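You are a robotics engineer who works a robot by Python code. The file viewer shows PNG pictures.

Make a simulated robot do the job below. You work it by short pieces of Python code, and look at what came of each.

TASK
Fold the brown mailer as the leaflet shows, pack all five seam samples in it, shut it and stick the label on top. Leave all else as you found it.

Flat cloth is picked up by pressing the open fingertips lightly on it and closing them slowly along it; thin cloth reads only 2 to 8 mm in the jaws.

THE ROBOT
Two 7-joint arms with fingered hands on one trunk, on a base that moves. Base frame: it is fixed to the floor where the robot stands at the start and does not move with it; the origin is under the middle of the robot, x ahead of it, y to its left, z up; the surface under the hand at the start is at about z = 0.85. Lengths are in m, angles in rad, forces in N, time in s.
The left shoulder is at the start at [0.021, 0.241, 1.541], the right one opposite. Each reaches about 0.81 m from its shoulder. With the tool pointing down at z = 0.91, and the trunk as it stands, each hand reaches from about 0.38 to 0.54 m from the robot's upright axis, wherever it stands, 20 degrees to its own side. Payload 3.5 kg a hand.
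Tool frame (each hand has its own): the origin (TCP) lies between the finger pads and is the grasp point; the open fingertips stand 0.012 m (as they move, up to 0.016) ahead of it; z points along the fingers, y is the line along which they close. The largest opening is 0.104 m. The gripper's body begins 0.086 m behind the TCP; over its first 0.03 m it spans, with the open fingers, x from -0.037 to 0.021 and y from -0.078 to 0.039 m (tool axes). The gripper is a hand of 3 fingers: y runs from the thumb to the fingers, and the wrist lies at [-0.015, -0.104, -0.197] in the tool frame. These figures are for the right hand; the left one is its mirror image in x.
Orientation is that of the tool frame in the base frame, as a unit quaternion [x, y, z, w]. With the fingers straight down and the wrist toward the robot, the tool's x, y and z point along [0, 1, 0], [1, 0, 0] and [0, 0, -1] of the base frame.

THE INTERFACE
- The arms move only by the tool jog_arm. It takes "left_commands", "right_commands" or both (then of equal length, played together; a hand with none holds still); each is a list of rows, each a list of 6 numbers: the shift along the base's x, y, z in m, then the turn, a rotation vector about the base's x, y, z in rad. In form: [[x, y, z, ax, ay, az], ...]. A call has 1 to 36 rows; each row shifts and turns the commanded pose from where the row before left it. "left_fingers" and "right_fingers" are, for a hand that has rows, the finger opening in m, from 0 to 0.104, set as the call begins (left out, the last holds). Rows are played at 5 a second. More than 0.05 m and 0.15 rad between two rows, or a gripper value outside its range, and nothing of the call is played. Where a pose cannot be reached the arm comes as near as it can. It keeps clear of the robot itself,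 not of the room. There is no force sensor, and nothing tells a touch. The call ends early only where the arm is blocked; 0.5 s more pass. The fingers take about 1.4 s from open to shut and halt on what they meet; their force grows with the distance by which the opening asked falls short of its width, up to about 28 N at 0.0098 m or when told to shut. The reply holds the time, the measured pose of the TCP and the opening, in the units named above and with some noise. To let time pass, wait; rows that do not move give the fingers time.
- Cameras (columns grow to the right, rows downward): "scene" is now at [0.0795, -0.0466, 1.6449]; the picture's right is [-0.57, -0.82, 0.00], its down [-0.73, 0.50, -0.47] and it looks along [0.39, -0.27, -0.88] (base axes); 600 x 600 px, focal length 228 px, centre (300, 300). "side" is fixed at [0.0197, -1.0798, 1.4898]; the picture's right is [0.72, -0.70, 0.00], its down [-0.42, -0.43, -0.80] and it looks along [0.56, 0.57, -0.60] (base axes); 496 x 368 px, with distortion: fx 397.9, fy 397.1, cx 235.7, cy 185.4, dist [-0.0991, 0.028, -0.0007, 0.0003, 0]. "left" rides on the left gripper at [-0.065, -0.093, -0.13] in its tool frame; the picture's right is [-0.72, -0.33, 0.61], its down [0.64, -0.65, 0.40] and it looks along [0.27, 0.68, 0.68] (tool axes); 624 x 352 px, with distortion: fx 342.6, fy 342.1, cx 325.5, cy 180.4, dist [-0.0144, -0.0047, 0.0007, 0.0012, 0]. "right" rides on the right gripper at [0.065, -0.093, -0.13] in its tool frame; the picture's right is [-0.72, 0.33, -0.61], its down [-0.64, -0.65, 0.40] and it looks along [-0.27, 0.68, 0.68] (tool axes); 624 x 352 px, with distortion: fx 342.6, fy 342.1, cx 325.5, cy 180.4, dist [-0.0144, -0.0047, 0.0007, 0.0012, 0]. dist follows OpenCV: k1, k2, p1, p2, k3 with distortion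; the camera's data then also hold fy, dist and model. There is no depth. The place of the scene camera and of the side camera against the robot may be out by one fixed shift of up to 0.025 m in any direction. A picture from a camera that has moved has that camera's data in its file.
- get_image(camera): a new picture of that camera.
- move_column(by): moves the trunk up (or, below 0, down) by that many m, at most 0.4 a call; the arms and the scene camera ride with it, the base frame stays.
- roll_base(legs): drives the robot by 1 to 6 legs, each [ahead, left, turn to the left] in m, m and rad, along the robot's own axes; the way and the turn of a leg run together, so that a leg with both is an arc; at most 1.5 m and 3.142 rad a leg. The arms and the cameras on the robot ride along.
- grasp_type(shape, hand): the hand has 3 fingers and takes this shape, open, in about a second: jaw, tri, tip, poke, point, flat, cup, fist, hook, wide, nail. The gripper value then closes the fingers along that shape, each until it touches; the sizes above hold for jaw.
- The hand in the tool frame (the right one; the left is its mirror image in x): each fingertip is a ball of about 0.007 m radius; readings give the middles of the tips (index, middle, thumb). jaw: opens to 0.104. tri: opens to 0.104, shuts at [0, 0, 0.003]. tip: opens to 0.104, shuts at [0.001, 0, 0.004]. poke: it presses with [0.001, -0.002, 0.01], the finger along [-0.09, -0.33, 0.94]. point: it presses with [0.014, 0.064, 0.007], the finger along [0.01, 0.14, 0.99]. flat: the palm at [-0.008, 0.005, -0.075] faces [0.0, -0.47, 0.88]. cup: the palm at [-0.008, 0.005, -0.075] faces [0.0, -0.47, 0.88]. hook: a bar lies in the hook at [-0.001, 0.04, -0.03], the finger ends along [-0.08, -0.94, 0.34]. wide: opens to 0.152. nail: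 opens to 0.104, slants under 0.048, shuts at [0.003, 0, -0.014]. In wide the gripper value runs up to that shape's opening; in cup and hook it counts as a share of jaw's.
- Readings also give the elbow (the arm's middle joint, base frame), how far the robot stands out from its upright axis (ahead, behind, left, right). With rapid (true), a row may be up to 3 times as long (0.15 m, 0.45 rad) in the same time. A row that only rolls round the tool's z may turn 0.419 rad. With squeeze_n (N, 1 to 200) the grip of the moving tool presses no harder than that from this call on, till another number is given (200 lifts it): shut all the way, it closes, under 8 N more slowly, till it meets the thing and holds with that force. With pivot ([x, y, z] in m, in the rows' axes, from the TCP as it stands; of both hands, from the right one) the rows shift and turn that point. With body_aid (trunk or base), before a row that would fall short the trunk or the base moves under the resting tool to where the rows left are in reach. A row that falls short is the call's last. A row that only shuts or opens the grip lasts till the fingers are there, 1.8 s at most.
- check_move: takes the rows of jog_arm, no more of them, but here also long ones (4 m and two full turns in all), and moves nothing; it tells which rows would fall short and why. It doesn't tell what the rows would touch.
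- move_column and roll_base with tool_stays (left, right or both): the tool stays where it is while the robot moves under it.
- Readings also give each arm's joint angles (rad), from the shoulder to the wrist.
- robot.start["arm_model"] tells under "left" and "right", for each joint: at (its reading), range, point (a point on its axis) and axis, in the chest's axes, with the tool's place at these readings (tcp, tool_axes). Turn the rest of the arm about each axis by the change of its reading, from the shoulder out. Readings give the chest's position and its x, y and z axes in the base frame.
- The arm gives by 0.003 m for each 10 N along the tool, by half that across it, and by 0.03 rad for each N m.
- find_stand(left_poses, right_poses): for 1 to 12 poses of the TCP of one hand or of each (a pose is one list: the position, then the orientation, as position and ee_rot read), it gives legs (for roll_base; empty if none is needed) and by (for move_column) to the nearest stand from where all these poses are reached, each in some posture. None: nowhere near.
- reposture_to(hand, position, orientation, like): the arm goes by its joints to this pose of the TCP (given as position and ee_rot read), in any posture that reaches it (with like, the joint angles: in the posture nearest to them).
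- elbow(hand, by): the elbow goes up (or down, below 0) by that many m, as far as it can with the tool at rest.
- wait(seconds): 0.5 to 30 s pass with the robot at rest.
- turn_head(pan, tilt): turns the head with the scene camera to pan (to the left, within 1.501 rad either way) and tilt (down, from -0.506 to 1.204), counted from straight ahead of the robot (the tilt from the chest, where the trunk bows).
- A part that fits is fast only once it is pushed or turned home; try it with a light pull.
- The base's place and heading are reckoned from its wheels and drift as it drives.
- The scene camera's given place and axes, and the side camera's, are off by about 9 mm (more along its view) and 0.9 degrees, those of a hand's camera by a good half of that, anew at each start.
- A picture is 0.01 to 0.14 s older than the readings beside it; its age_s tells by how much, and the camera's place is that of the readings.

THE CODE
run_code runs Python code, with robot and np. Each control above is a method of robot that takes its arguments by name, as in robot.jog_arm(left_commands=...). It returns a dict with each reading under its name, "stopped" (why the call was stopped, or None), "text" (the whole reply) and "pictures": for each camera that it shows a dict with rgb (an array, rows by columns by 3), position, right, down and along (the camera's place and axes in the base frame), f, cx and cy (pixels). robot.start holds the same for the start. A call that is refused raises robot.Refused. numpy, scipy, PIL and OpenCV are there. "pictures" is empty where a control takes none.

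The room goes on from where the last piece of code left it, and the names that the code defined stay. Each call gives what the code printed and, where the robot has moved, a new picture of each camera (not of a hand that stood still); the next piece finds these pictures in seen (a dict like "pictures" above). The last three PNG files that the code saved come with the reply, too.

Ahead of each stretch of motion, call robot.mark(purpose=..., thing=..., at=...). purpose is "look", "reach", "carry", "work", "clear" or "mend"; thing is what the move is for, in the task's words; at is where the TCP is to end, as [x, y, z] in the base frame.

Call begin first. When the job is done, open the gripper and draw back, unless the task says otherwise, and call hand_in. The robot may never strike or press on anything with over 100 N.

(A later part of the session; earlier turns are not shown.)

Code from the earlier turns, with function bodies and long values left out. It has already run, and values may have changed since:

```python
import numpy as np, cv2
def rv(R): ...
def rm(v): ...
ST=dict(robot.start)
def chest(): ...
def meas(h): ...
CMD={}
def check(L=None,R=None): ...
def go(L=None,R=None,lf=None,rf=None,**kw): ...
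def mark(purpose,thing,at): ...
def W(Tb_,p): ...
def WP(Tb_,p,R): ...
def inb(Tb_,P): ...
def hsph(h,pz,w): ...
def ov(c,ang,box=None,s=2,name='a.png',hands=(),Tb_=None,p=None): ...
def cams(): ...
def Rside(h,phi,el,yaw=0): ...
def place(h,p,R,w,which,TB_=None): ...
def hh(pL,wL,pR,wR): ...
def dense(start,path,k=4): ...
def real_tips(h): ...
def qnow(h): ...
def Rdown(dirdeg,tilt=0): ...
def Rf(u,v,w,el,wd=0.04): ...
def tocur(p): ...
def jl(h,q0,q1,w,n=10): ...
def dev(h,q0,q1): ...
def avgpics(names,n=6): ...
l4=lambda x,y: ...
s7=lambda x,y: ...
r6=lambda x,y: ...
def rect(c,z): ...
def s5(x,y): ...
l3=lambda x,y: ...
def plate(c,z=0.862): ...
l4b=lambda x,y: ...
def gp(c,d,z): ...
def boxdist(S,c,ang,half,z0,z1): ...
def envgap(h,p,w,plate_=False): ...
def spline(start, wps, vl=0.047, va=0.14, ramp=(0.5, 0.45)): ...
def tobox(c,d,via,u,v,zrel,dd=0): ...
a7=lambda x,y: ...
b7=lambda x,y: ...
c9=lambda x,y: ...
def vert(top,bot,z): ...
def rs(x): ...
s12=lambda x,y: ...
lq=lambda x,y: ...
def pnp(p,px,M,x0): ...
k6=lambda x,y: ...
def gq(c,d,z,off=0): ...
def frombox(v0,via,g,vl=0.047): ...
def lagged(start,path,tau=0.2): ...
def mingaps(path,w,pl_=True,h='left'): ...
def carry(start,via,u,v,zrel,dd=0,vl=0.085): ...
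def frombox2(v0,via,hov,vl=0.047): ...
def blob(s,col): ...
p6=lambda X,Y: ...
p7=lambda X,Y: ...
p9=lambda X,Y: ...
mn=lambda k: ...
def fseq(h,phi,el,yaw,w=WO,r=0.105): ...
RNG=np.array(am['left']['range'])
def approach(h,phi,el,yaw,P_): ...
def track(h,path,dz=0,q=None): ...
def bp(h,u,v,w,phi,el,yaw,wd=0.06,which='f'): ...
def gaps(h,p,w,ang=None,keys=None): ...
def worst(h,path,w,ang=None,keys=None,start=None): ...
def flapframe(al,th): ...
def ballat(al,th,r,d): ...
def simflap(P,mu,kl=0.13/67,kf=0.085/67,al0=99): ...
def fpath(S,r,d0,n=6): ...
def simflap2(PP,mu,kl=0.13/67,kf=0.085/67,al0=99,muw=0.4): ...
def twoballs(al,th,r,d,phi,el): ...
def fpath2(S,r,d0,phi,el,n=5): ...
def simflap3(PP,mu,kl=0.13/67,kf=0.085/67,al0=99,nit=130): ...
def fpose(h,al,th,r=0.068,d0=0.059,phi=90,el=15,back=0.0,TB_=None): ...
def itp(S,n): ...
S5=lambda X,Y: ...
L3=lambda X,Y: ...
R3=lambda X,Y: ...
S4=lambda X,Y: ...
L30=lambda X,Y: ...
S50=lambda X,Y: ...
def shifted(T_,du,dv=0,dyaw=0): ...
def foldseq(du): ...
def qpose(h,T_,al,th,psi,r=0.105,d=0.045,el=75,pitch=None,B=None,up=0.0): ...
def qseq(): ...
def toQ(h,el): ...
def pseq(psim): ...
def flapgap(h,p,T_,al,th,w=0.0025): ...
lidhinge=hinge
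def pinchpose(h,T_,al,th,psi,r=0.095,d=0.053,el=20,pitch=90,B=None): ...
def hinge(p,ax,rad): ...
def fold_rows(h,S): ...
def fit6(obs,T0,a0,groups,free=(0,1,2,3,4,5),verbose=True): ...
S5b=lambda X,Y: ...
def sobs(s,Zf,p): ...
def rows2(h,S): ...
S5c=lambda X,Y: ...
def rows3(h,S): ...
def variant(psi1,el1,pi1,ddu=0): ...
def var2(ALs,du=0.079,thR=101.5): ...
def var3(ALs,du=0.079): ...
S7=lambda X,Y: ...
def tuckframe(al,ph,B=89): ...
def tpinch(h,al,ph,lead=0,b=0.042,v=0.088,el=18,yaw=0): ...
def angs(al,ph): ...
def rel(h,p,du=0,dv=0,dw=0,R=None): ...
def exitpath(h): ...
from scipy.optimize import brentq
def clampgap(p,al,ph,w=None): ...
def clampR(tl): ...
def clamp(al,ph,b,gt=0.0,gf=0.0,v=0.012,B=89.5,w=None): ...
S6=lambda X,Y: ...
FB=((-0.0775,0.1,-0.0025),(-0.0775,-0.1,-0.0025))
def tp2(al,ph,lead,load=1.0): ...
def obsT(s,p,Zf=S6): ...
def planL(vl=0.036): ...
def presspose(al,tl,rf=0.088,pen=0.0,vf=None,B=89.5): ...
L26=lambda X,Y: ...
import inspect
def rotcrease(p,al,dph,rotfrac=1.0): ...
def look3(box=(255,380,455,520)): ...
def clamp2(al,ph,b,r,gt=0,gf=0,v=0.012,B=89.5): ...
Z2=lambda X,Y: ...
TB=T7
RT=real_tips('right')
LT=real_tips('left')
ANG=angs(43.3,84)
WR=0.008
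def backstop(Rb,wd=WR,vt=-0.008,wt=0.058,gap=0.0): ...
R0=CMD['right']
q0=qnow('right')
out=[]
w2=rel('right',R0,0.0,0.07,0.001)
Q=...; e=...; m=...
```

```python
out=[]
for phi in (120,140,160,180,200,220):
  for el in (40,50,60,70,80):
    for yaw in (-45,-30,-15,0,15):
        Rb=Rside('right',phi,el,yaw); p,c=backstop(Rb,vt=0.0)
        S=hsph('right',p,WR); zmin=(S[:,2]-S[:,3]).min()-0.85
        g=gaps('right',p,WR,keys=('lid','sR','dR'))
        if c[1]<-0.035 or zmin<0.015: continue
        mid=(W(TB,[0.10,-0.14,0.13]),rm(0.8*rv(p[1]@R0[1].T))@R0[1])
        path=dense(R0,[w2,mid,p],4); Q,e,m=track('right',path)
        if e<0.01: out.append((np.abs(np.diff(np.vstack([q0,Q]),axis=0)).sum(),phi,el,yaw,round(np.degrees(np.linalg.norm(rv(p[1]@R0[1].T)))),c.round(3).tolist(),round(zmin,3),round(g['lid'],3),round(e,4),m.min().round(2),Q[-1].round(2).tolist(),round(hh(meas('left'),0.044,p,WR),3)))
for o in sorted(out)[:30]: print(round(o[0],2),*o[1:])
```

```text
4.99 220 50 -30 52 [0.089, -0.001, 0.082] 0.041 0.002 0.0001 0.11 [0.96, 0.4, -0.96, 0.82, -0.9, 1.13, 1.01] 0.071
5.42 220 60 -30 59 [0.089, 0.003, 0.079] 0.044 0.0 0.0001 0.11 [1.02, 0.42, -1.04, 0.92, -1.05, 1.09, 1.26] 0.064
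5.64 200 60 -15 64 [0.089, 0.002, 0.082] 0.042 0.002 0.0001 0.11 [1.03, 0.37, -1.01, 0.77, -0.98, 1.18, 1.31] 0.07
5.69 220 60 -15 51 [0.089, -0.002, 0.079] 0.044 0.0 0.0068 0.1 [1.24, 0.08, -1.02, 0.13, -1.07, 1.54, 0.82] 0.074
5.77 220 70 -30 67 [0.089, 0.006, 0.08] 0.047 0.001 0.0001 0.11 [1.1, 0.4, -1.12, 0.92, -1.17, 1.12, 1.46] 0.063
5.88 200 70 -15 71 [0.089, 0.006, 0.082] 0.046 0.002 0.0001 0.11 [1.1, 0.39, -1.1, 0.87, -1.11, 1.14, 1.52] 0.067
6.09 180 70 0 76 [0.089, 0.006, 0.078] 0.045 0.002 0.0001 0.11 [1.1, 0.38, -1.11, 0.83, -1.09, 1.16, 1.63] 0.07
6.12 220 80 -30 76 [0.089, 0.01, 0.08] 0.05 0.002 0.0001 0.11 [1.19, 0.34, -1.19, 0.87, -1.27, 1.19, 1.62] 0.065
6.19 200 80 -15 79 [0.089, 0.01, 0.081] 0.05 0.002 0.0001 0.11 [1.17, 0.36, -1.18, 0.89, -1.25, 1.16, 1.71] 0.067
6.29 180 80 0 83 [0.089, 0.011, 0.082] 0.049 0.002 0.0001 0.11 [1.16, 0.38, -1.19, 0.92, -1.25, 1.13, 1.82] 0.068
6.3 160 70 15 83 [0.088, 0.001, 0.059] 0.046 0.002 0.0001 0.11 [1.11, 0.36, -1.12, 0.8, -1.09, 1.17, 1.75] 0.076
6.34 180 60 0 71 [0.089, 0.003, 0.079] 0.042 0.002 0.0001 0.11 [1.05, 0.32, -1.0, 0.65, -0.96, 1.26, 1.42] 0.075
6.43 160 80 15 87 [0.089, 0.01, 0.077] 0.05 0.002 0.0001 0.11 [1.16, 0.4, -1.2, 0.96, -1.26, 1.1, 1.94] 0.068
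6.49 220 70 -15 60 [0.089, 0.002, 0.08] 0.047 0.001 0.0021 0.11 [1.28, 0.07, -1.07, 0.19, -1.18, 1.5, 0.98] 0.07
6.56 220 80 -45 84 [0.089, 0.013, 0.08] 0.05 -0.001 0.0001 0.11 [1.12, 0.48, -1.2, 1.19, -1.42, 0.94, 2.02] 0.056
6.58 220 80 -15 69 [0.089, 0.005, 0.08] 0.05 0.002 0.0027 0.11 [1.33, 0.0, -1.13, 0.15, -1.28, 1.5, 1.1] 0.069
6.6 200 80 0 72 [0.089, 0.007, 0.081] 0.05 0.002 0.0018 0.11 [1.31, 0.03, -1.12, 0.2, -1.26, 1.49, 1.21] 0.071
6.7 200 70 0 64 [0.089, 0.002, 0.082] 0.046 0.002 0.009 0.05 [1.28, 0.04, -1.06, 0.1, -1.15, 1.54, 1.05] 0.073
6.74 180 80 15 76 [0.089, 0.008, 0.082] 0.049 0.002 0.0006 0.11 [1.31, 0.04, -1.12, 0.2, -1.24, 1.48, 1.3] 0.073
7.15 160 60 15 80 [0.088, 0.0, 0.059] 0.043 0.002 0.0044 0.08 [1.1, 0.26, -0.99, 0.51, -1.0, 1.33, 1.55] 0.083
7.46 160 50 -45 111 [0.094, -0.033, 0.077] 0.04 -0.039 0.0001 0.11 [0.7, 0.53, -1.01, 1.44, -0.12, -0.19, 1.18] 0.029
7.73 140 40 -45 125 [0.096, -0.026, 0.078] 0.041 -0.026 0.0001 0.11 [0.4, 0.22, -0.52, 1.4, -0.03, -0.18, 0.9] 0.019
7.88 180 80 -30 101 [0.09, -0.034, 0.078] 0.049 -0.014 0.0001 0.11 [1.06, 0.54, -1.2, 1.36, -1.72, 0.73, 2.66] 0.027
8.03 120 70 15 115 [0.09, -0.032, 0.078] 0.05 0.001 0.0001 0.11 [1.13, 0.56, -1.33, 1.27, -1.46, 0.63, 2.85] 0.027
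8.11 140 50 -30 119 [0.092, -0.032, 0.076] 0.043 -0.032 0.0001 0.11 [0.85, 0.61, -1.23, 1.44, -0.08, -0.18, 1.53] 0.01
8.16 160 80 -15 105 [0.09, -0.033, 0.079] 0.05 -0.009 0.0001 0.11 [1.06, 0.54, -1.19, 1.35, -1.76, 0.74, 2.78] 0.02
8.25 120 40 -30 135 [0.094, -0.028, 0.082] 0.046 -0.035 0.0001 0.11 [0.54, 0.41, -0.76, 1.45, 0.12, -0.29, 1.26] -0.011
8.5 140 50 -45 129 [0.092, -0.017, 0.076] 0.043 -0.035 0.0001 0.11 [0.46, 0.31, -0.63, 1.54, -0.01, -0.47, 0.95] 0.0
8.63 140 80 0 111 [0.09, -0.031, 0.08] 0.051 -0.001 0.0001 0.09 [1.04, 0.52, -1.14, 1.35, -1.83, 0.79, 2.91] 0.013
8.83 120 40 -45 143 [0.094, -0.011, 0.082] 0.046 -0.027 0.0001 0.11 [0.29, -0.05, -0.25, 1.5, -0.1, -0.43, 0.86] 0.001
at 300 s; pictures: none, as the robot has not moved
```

```python
Rb=Rside('right',218,52,-26); pB,c=backstop(Rb,vt=-0.003,wt=0.056,gap=0.0005); print(c,inb(TB,pB[0]))
o,t,n,er,nl=tuckframe(43.3,84)
def Rint(f): return rm(f*rv(pB[1]@R0[1].T))@R0[1]
nn=TB[:3,:3]@n
wa=(R0[0]+0.0015*nn+TB[:3,:3]@[0,-0.012,0],R0[1]); wb=(R0[0]+0.002*nn+TB[:3,:3]@[0,-0.040,0],R0[1])
wps=[wa,wb,(W(TB,[-0.045,-0.150,0.158]),Rint(0.1)),(W(TB,[0.03,-0.145,0.148]),Rint(0.45)),(W(TB,[0.095,-0.085,0.115]),Rint(0.8)),(pB[0]+TB[:3,:3]@[0.017,-0.012,0.012],Rint(0.98)),pB]
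Rp=[R0,wa]+spline(wa,wps[1:],vl=0.04,va=0.13,ramp=(0.55,0.3))
print(len(Rp)); Q,e,m=track('right',Rp); print(e,m.round(2),Q[-1].round(2))
for p in dense(R0,Rp,2):
    g=gaps('right',p,WR); print(inb(TB,p[0]).round(3),{k:int(v*1000) for k,v in g.items() if v<0.03},int(1000*hh(meas('left'),0.044,p,WR)))
print(worst('right',Rp[4:-2],WR,start=Rp[3]))
```

```text
[ 0.0896     -0.00431149  0.08057344] [ 0.11165262 -0.01454798  0.05286782]
13
5.68247628294503e-05 [1.76 0.7  1.61 0.44 1.93 0.16 2.  ] [ 1.    0.35 -0.95  0.7  -0.94  1.22  1.  ]
[-0.065 -0.09   0.157] {'lid': 24, 'tuck': 1, 'dR': -3} 63
[-0.065 -0.09   0.157] {'lid': 24, 'tuck': 1, 'dR': -3} 63
[-0.066 -0.096  0.157] {'lid': 25, 'tuck': 0, 'dR': -1} 68
[-0.066 -0.102  0.158] {'lid': 26, 'tuck': 0, 'dR': 2} 73
[-0.067 -0.113  0.158] {'tuck': 4, 'dR': 7} 82
[-0.068 -0.123  0.158] {'tuck': 12, 'dR': 14} 92
[-0.058 -0.136  0.158] {'tuck': 19, 'dR': 21} 98
[-0.049 -0.149  0.158] {'tuck': 29, 'dR': 29} 107
[-0.034 -0.15   0.157] {'lid': 27, 'dR': 25} 104
[-0.02  -0.152  0.156] {'lid': 26, 'dR': 25} 104
[-0.004 -0.15   0.154] {'lid': 24, 'dR': 24} 103
[ 0.011 -0.149  0.152] {'lid': 25, 'dR': 25} 104
[ 0.026 -0.145  0.148] {'lid': 22, 'dR': 22} 102
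[ 0.041 -0.14   0.145] {'lid': 21, 'dR': 21} 103
[ 0.054 -0.13   0.139] {'lid': 17, 'dR': 17} 99
[ 0.068 -0.119  0.134] {'lid': 19, 'dR': 19} 95
[ 0.079 -0.105  0.126] {'lid': 21, 'dR': 24} 90
[ 0.091 -0.091  0.119] {'B': 28, 'lid': 24, 'dR': 28} 87
[ 0.101 -0.077  0.109] {'B': 26, 'lid': 24} 86
[ 0.112 -0.064  0.099] {'B': 25, 'lid': 25} 87
[ 0.12  -0.051  0.087] {'B': 26, 'lid': 26} 87
[ 0.128 -0.038  0.075] {'B': 26, 'lid': 26} 88
[ 0.125 -0.028  0.066] {'B': 19, 'lid': 19, 'dR': 26} 84
[ 0.121 -0.019  0.058] {'B': 12, 'lid': 12, 'sR': 28, 'tR': 28, 'iR': 28, 'dR': 24} 81
[ 0.116 -0.017  0.055] {'B': 6, 'lid': 6, 'sR': 24, 'tR': 25, 'iR': 25, 'dR': 19} 78
[ 0.112 -0.015  0.053] {'B': 1, 'lid': 1, 'sR': 21, 'tR': 22, 'iR': 22, 'dR': 14} 74
{'B': 21, 'lid': 13, 'tuck': 29, 'sR': 28, 'tR': 29, 'iR': 29, 'dR': 13}
at 300 s; pictures: none, as the robot has not moved
```

```python
RB_all=Rp
Rp1=Rp[:11]
if check(R=Rp1):
    mark('reach','back wall of the mailer (to steady it)',pB[0])
    print(go(R=Rp1,rf=WR))
print(real_tips('left'),real_tips('right'),ST['right_width'],ST['left_width'], meas('left')[0]-CMD['left'][0])
look3()
ov('scene',ANG,(255,380,455,520),6,'a.png',hands=('left','right'),Tb_=TB)
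```

```text
check(11 rows/1): every row is in reach
 r P [ 0.5865 -0.3644  0.9282] err mm [-1.5  0.6  0.9] rot [ 0.004  0.001 -0.004] w 0.0072 q [ 1.06  0.28 -0.75  0.51 -1.09  1.4   0.95] 
    tips [[0.0074, 0.0109, 0.0047], [-0.0106, 0.011, 0.0047], [0.0, -0.0113, 0.0027]]
 t 303.4 chest z 1.2658 stopped None {"right joints allow a turn about the tool's z of": [1.222, 0.0]}
True
[[-0.0175 -0.0231  0.1745]
 [-0.0101 -0.0114  0.1645]
 [-0.0717  0.0051  0.1586]] [[ 0.1178 -0.0265  0.0746]
 [ 0.1341 -0.0247  0.0818]
 [ 0.1308 -0.0449  0.068 ]] 0.0072 0.0484 [-0.00037799 -0.00166511 -0.00064006]
at 304 s; pictures: scene, right, left, side, b.png, c.png, a.png
```

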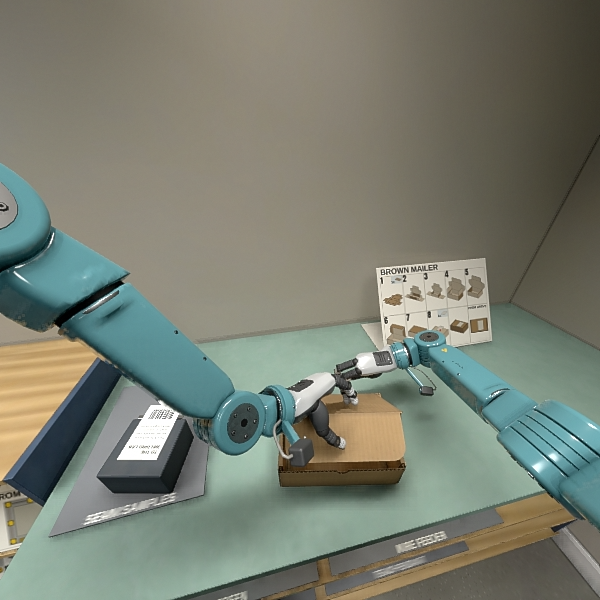

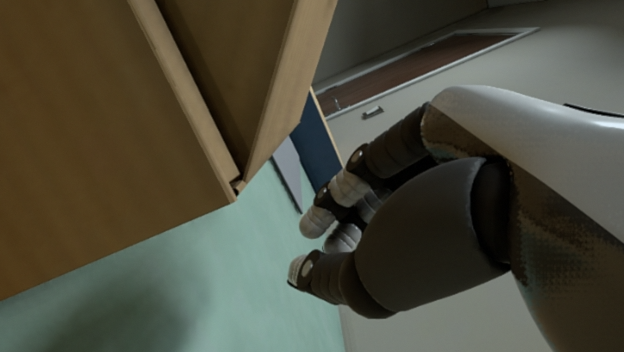

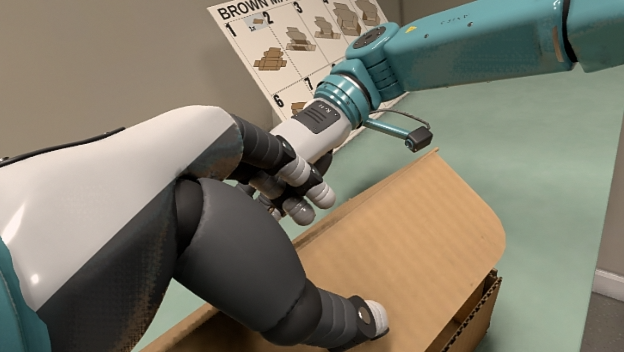

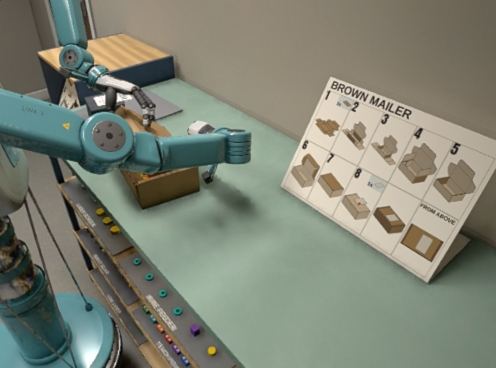

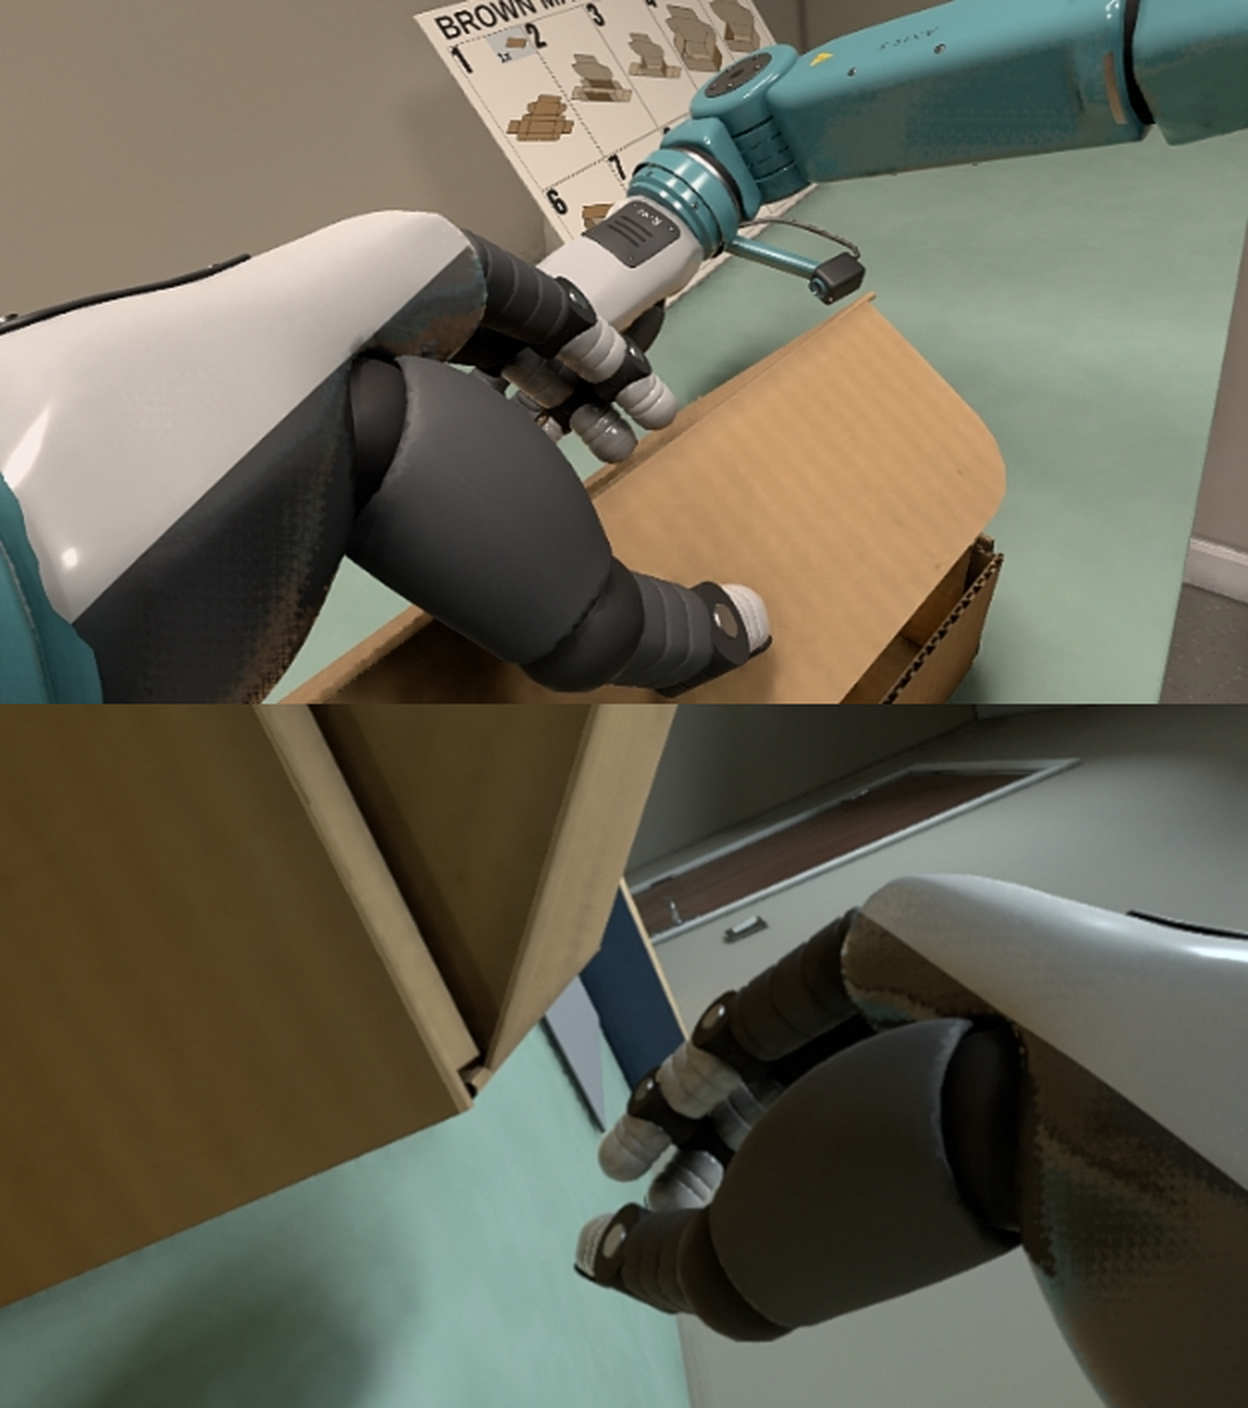

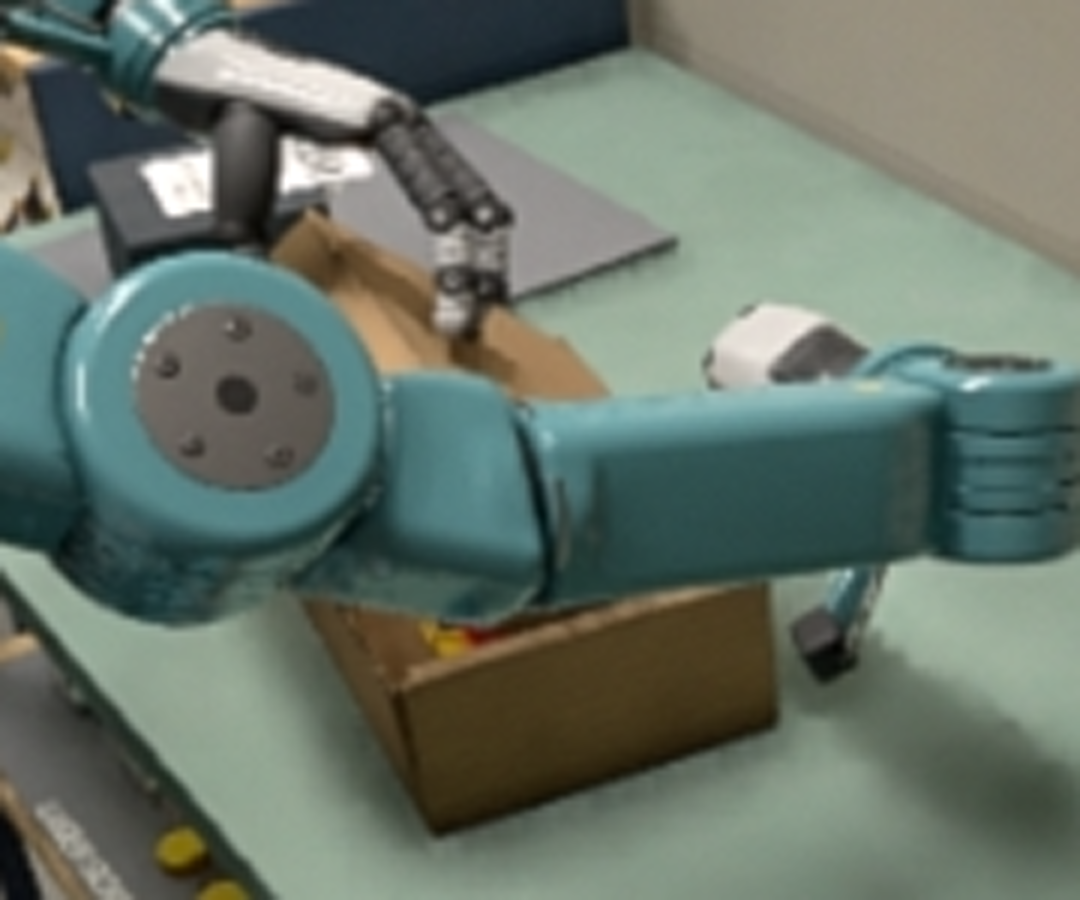

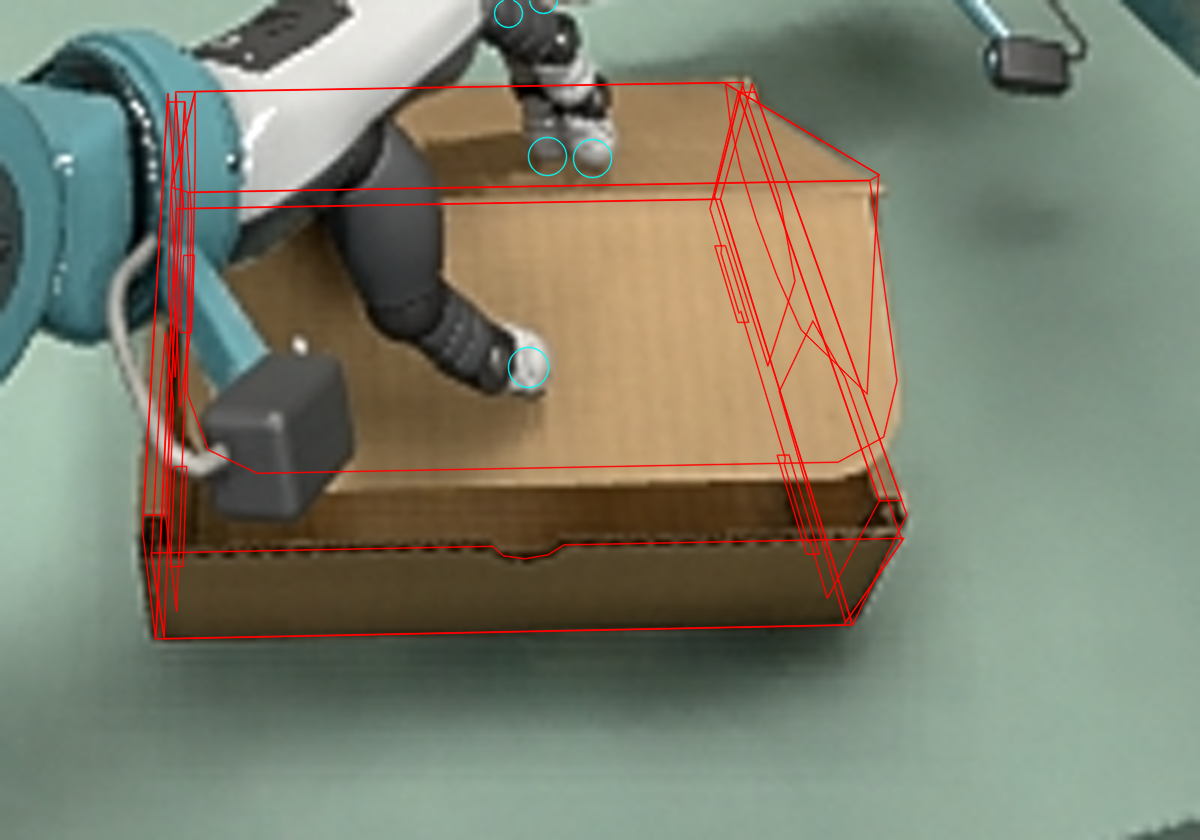

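```python
s_,l_,r_,d_=cams(); KEEP28=(s_,l_,r_,d_)
obs=obsT(s_,[None,(748,80),None,None,None,None,(160,551),(898,533),(530,559),(800,627),None])
obs+=[(s_,S6(200,642),'F',FB),(s_,S6(156,642),'F',(-0.0775,0.119,-0.0025)),(s_,S6(908,533),'F',(-0.156,-0.1195,-0.0025))]
T7,A7=fit6(obs,TB,ANG,[],free=(0,1,5)); TB=T7
LT=real_tips('left')
for al in(40,41,42):
  for ph in(78,81):
    o,t,n,er,nl=tuckframe(al,ph)
    print(al,ph,'Lth',round((LT[2]-o)@t,4),round((LT[2]-o)@n,4),'Lf',np.array([((p-o)@nl,(p-lidhinge(89))@er) for p in LT[:2]]).round(4).tolist())
ANG=angs(41,80)
ov('scene',ANG,(255,380,455,520),6,'a.png',hands=('left','right'),Tb_=TB)
ov('left',ANG,(0,0,624,352),2,'b.png',hands=('left','right'),Tb_=TB)
ov('right',ANG,(0,0,624,352),2,'c.png',hands=('left','right'),Tb_=TB)
print(ST['left_fingertips'])
```

```text
du dv dw(mm) roll pitch yaw [1.3 0.2 0.  0.  0.  0.2] {} res [1.3 0.2 0.2 1.7 0.1 0.2 0.5 1.6]
40 78 Lth 0.0391 0.0094 Lf [[0.0107, 0.1366], [0.0079, 0.1244]]
40 81 Lth 0.0385 0.0114 Lf [[0.0107, 0.1366], [0.0079, 0.1244]]
41 78 Lth 0.0418 0.0082 Lf [[0.0083, 0.1368], [0.0057, 0.1246]]
41 81 Lth 0.0413 0.0103 Lf [[0.0083, 0.1368], [0.0057, 0.1246]]
42 78 Lth 0.0445 0.0069 Lf [[0.0059, 0.1369], [0.0035, 0.1246]]
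42 81 Lth 0.0441 0.0092 Lf [[0.0059, 0.1369], [0.0035, 0.1246]]
[[-0.0054, 0.03, 0.0035], [0.0117, 0.0296, 0.0043], [-0.0018, -0.033, 0.0033]]
at 304 s; pictures: a.png, b.png, c.png
```

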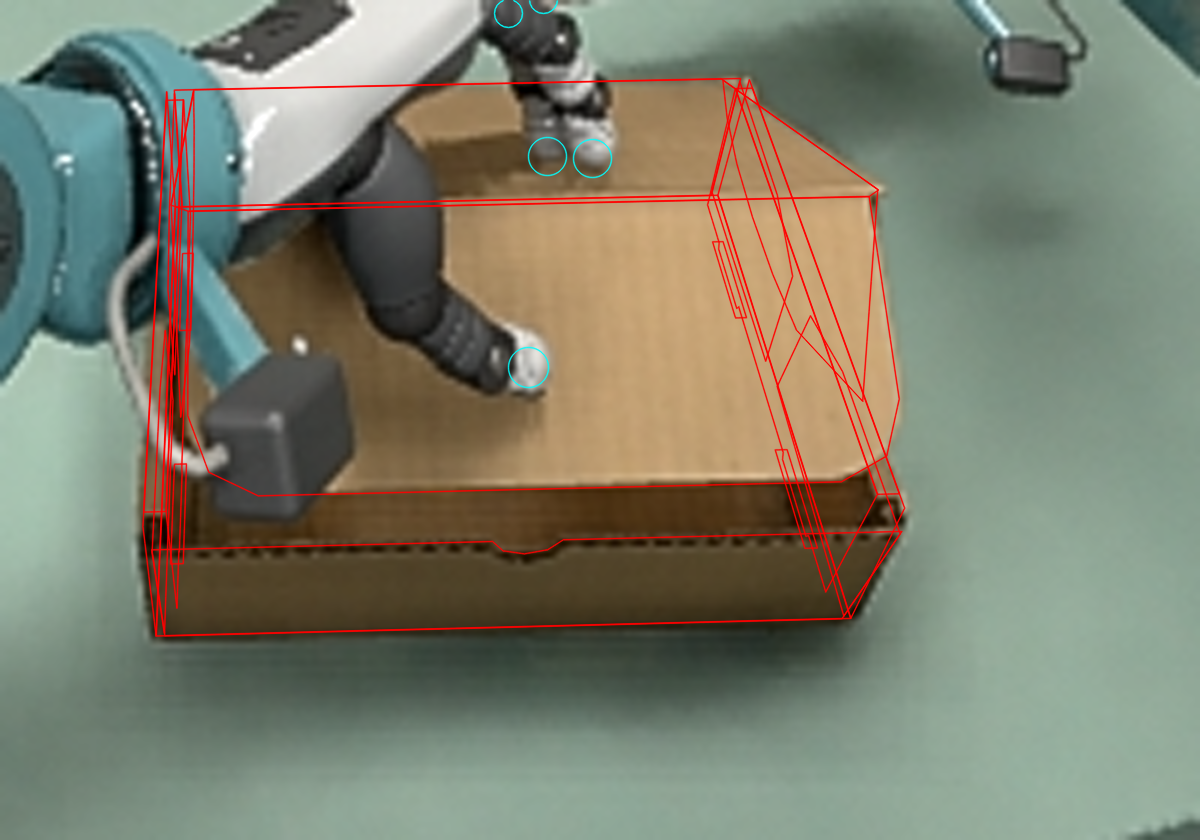

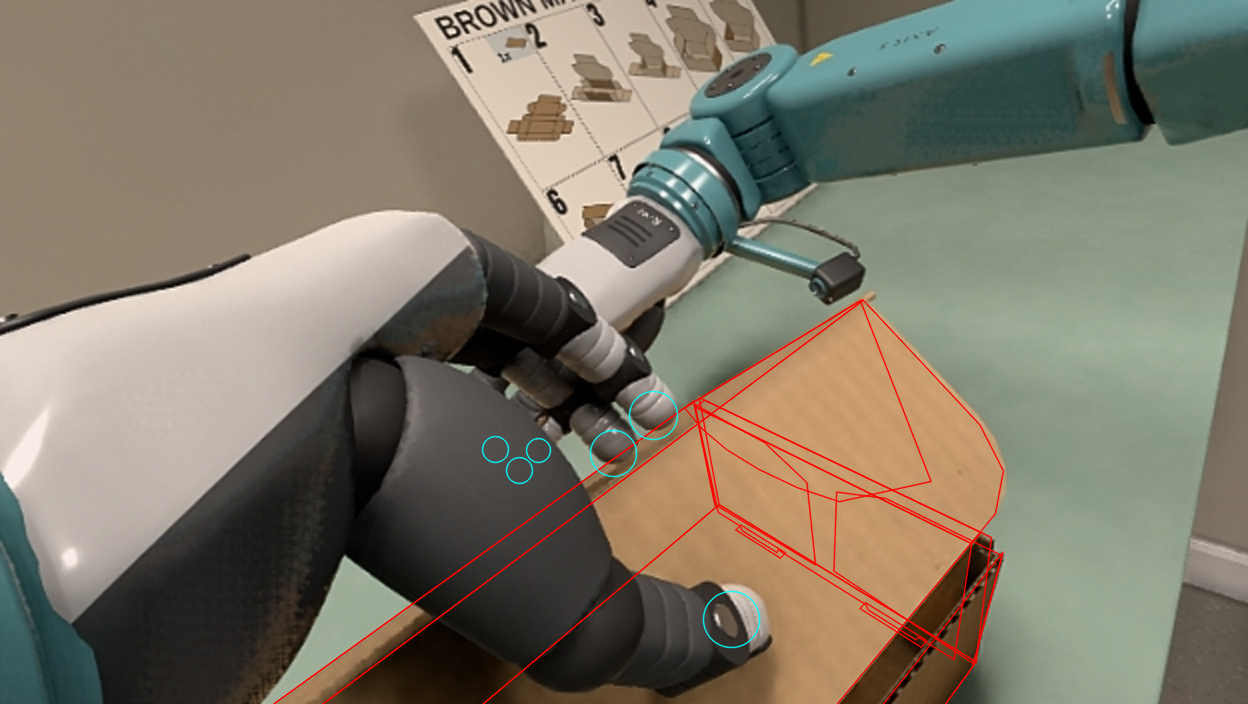

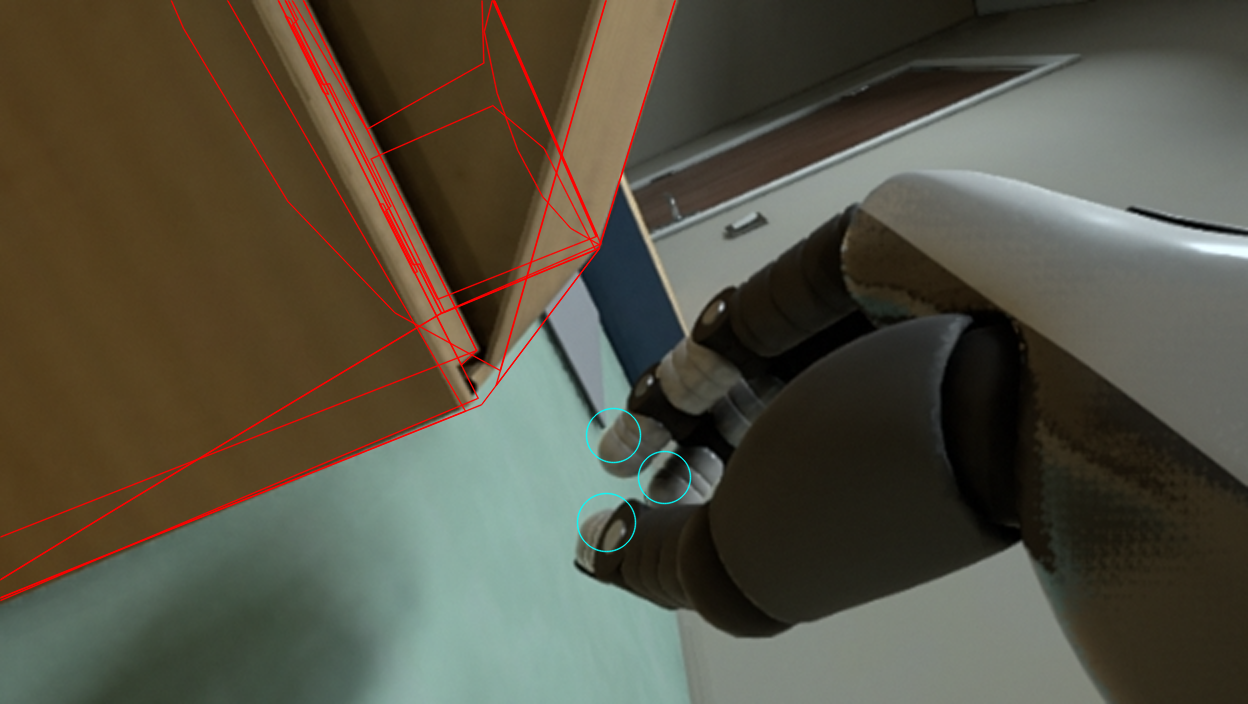

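```python
T3=np.array(ST['left_fingertips'])
def clamp3(al,ph,b,nf=0.0075,nt=0.0095,v=0.005,B=89,t3=None,off=(0,0.0,0.001)):
    t3=T3 if t3 is None else t3; o,t,n,er,nl=tuckframe(al,ph,B); pt_=o+b*t+nt*n+[0,v,0]
    fg=lambda tl: min((pt_+clampR(tl)@(t3[i]-t3[2])-o)@nl for i in(0,1))-nf
    tl=brentq(fg,-40,100-al); R=clampR(tl)
    clamp.info=(round(tl,1),round(float((pt_+R@(t3[1]-t3[2])-lidhinge(B))@er),3))
    return WP(TB,pt_-R@t3[2]+off,R)
for a in[(41,80,.0415,0.0057),(41,86,.0415,0.007),(41,93,.0415),(41,100,.0415),(41,107,.0415),(30,107,.0415),(21,107,.0415),(18,105,.0415)]:
    p=clamp3(*a); print(a,clamp.info,((p[0]-CMD['left'][0])@TB[:3,:3]*1000).round(1),np.degrees(rv(p[1]@CMD['left'][1].T)@TB[:3,:3]).round(1),clampgap(p,a[0],a[1],0.049))
pB,c=backstop(Rb,vt=-0.003,wt=0.056,gap=-0.0005)
Rp=spline(CMD['right'],[(pB[0]+TB[:3,:3]@[0.009,-0.004,0.004],pB[1]),pB],vl=0.02,va=0.1,ramp=(0.7,0.4))
Lq=[clamp3(41,85,.0415,0.007),clamp3(41,91,.0415),clamp3(41,97,.0415),clamp3(41,103,.0415),clamp3(41,107,.0415)]
Lp=[CMD['left']]*len(Rp)+Lq; Rp=Rp+[Rp[-1]]*len(Lq)
print(len(Rp),check(L=Lp,R=Rp),gaps('right',pB,WR),hh(Lq[-1],0.049,pB,WR))
```

```text
(41, 80, 0.0415, 0.0057) (14.3, 0.125) [ 0.1 -1.8  0.3] [0.  0.5 0.2] {'lid': 9, 'tuck': 5, 'F': 73, 'tL': 121}
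(41, 86, 0.0415, 0.007) (18.3, 0.124) [ 1.6 -1.8 -1.5] [-0.  -3.5  0.2] {'lid': 9, 'tuck': 5, 'F': 70, 'tL': 118}
(41, 93, 0.0415) (20.8, 0.121) [ 4.1 -1.8 -4.5] [-0.  -6.   0.2] {'lid': 9, 'tuck': 4, 'F': 66, 'tL': 115}
(41, 100, 0.0415) (21.7, 0.116) [ 7.4 -1.8 -7.8] [-0.  -6.9  0.2] {'lid': 9, 'tuck': 4, 'F': 64, 'tL': 112}
(41, 107, 0.0415) (21.7, 0.111) [ 11.4  -1.8 -11.2] [-0.  -6.8  0.2] {'lid': 9, 'tuck': 3, 'F': 62, 'tL': 110}
(30, 107, 0.0415) (32.7, 0.111) [ -1.4  -1.8 -33.7] [ -0.  -17.8   0.2] {'lid': 9, 'tuck': 3, 'F': 33, 'tL': 93}
(21, 107, 0.0415) (41.7, 0.111) [ -8.5  -1.8 -53.6] [ -0.1 -26.8   0.2] {'lid': 9, 'tuck': 3, 'F': 10, 'tL': 72}
(18, 105, 0.0415) (44.8, 0.113) [-11.7  -1.8 -60.1] [ -0.1 -29.9   0.2] {'lid': 9, 'tuck': 3, 'F': 2, 'tL': 66}
check(9 rows/1): every row is in reach
9 True {'F': np.float64(0.11369876921367336), 'B': np.float64(0.0007019290232252381), 'lid': np.float64(0.0007019290232250473), 'tuck': np.float64(0.10497857581123336), 'sL': np.float64(0.11232912084958893), 'tL': np.float64(0.10659943970240567), 'iL': np.float64(0.10659943970240568), 'dL': np.float64(0.101711854857937), 'sR': np.float64(0.021529176541875143), 'tR': np.float64(0.02223178783876305), 'iR': np.float64(0.02239807055353183), 'dR': np.float64(0.015034640789371032), 'disp': np.float64(0.32991341011860653), 'lab': np.float64(0.34163971353851136)} 0.06189263430299547
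at 304 s; pictures: scene, side
```

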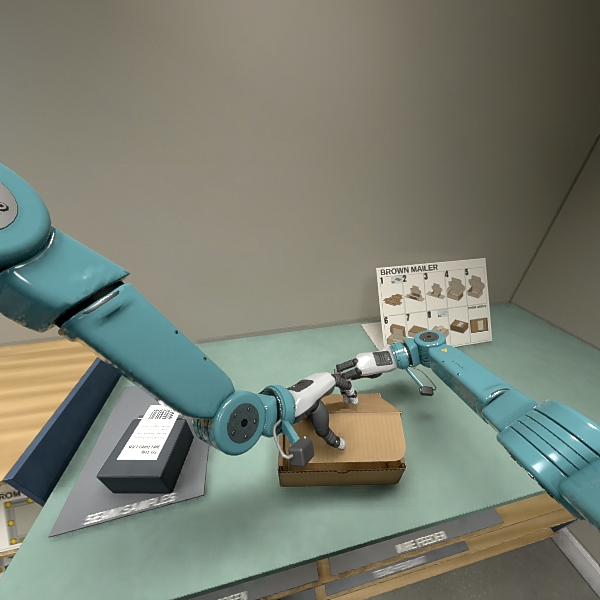

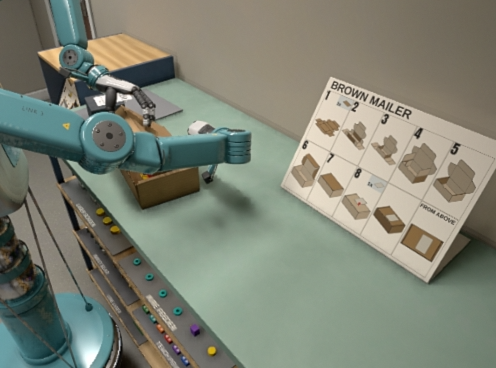

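```python
Lq=[clamp3(*a,off=(0,0.0018,0.001)) for a in[(41,85,.0415,0.007),(41,91,.0415,0.008),(41,97,.0415,0.0085),(41,103,.0415,0.0085),(41,107,.0415,0.0085)]]
Rp=spline(CMD['right'],[(pB[0]+TB[:3,:3]@[0.009,-0.004,0.004],pB[1]),pB],vl=0.02,va=0.1,ramp=(0.7,0.4))
Lp=[CMD['left']]*len(Rp)+Lq; Rp=Rp+[Rp[-1]]*len(Lq)
if check(L=Lp,R=Rp):
    mark('work','tuck flap of the mailer lid',Lq[-1][0])
    print(go(L=Lp,R=Rp))
print(real_tips('left'),real_tips('right'),ST['right_width'],ST['left_width'])
look3()
ANG=angs(41,106)
ov('scene',ANG,(255,380,455,520),6,'a.png',hands=('left','right'),Tb_=TB)
ov('left',ANG,(0,0,624,352),2,'c.png',hands=('left','right'),Tb_=TB)
```

```text
check(9 rows/1): every row is in reach
 l P [ 0.4413 -0.2903  1.009 ] err mm [-2.2  0.8 -1.4] rot [0.013 0.007 0.002] w 0.0630 q [ 2.    0.14 -2.47  2.08  2.84  0.81 -0.2 ] 
    tips [[-0.0057, 0.0369, 0.0036], [0.012, 0.0371, 0.0038], [-0.001, -0.0396, 0.0025]]
 r P [ 0.5785 -0.3369  0.9056] err mm [-0.   1.   0.2] rot [ 0.005  0.003 -0.002] w 0.0059 q [ 0.96  0.31 -0.76  0.7  -1.12  1.29  1.04] 
    tips [[0.0057, 0.0117, 0.0051], [-0.0106, 0.011, 0.0047], [0.0, -0.0113, 0.0027]]
 t 306.3 chest z 1.2653 stopped None {"left joints allow a turn about the tool's z of": [4.712, 0.0], "right joints allow a turn about the tool's z of": [1.047, -0.349]}
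True
[[-0.0059 -0.0244  0.1691]
 [ 0.0038 -0.0121  0.1607]
 [-0.068   0.0108  0.1411]] [[ 0.1032 -0.0015  0.0527]
 [ 0.1184 -0.0009  0.0588]
 [ 0.1142 -0.0214  0.0454]] 0.0059 0.063
at 306 s; pictures: scene, right, left, side, b.png, a.png, c.png
```

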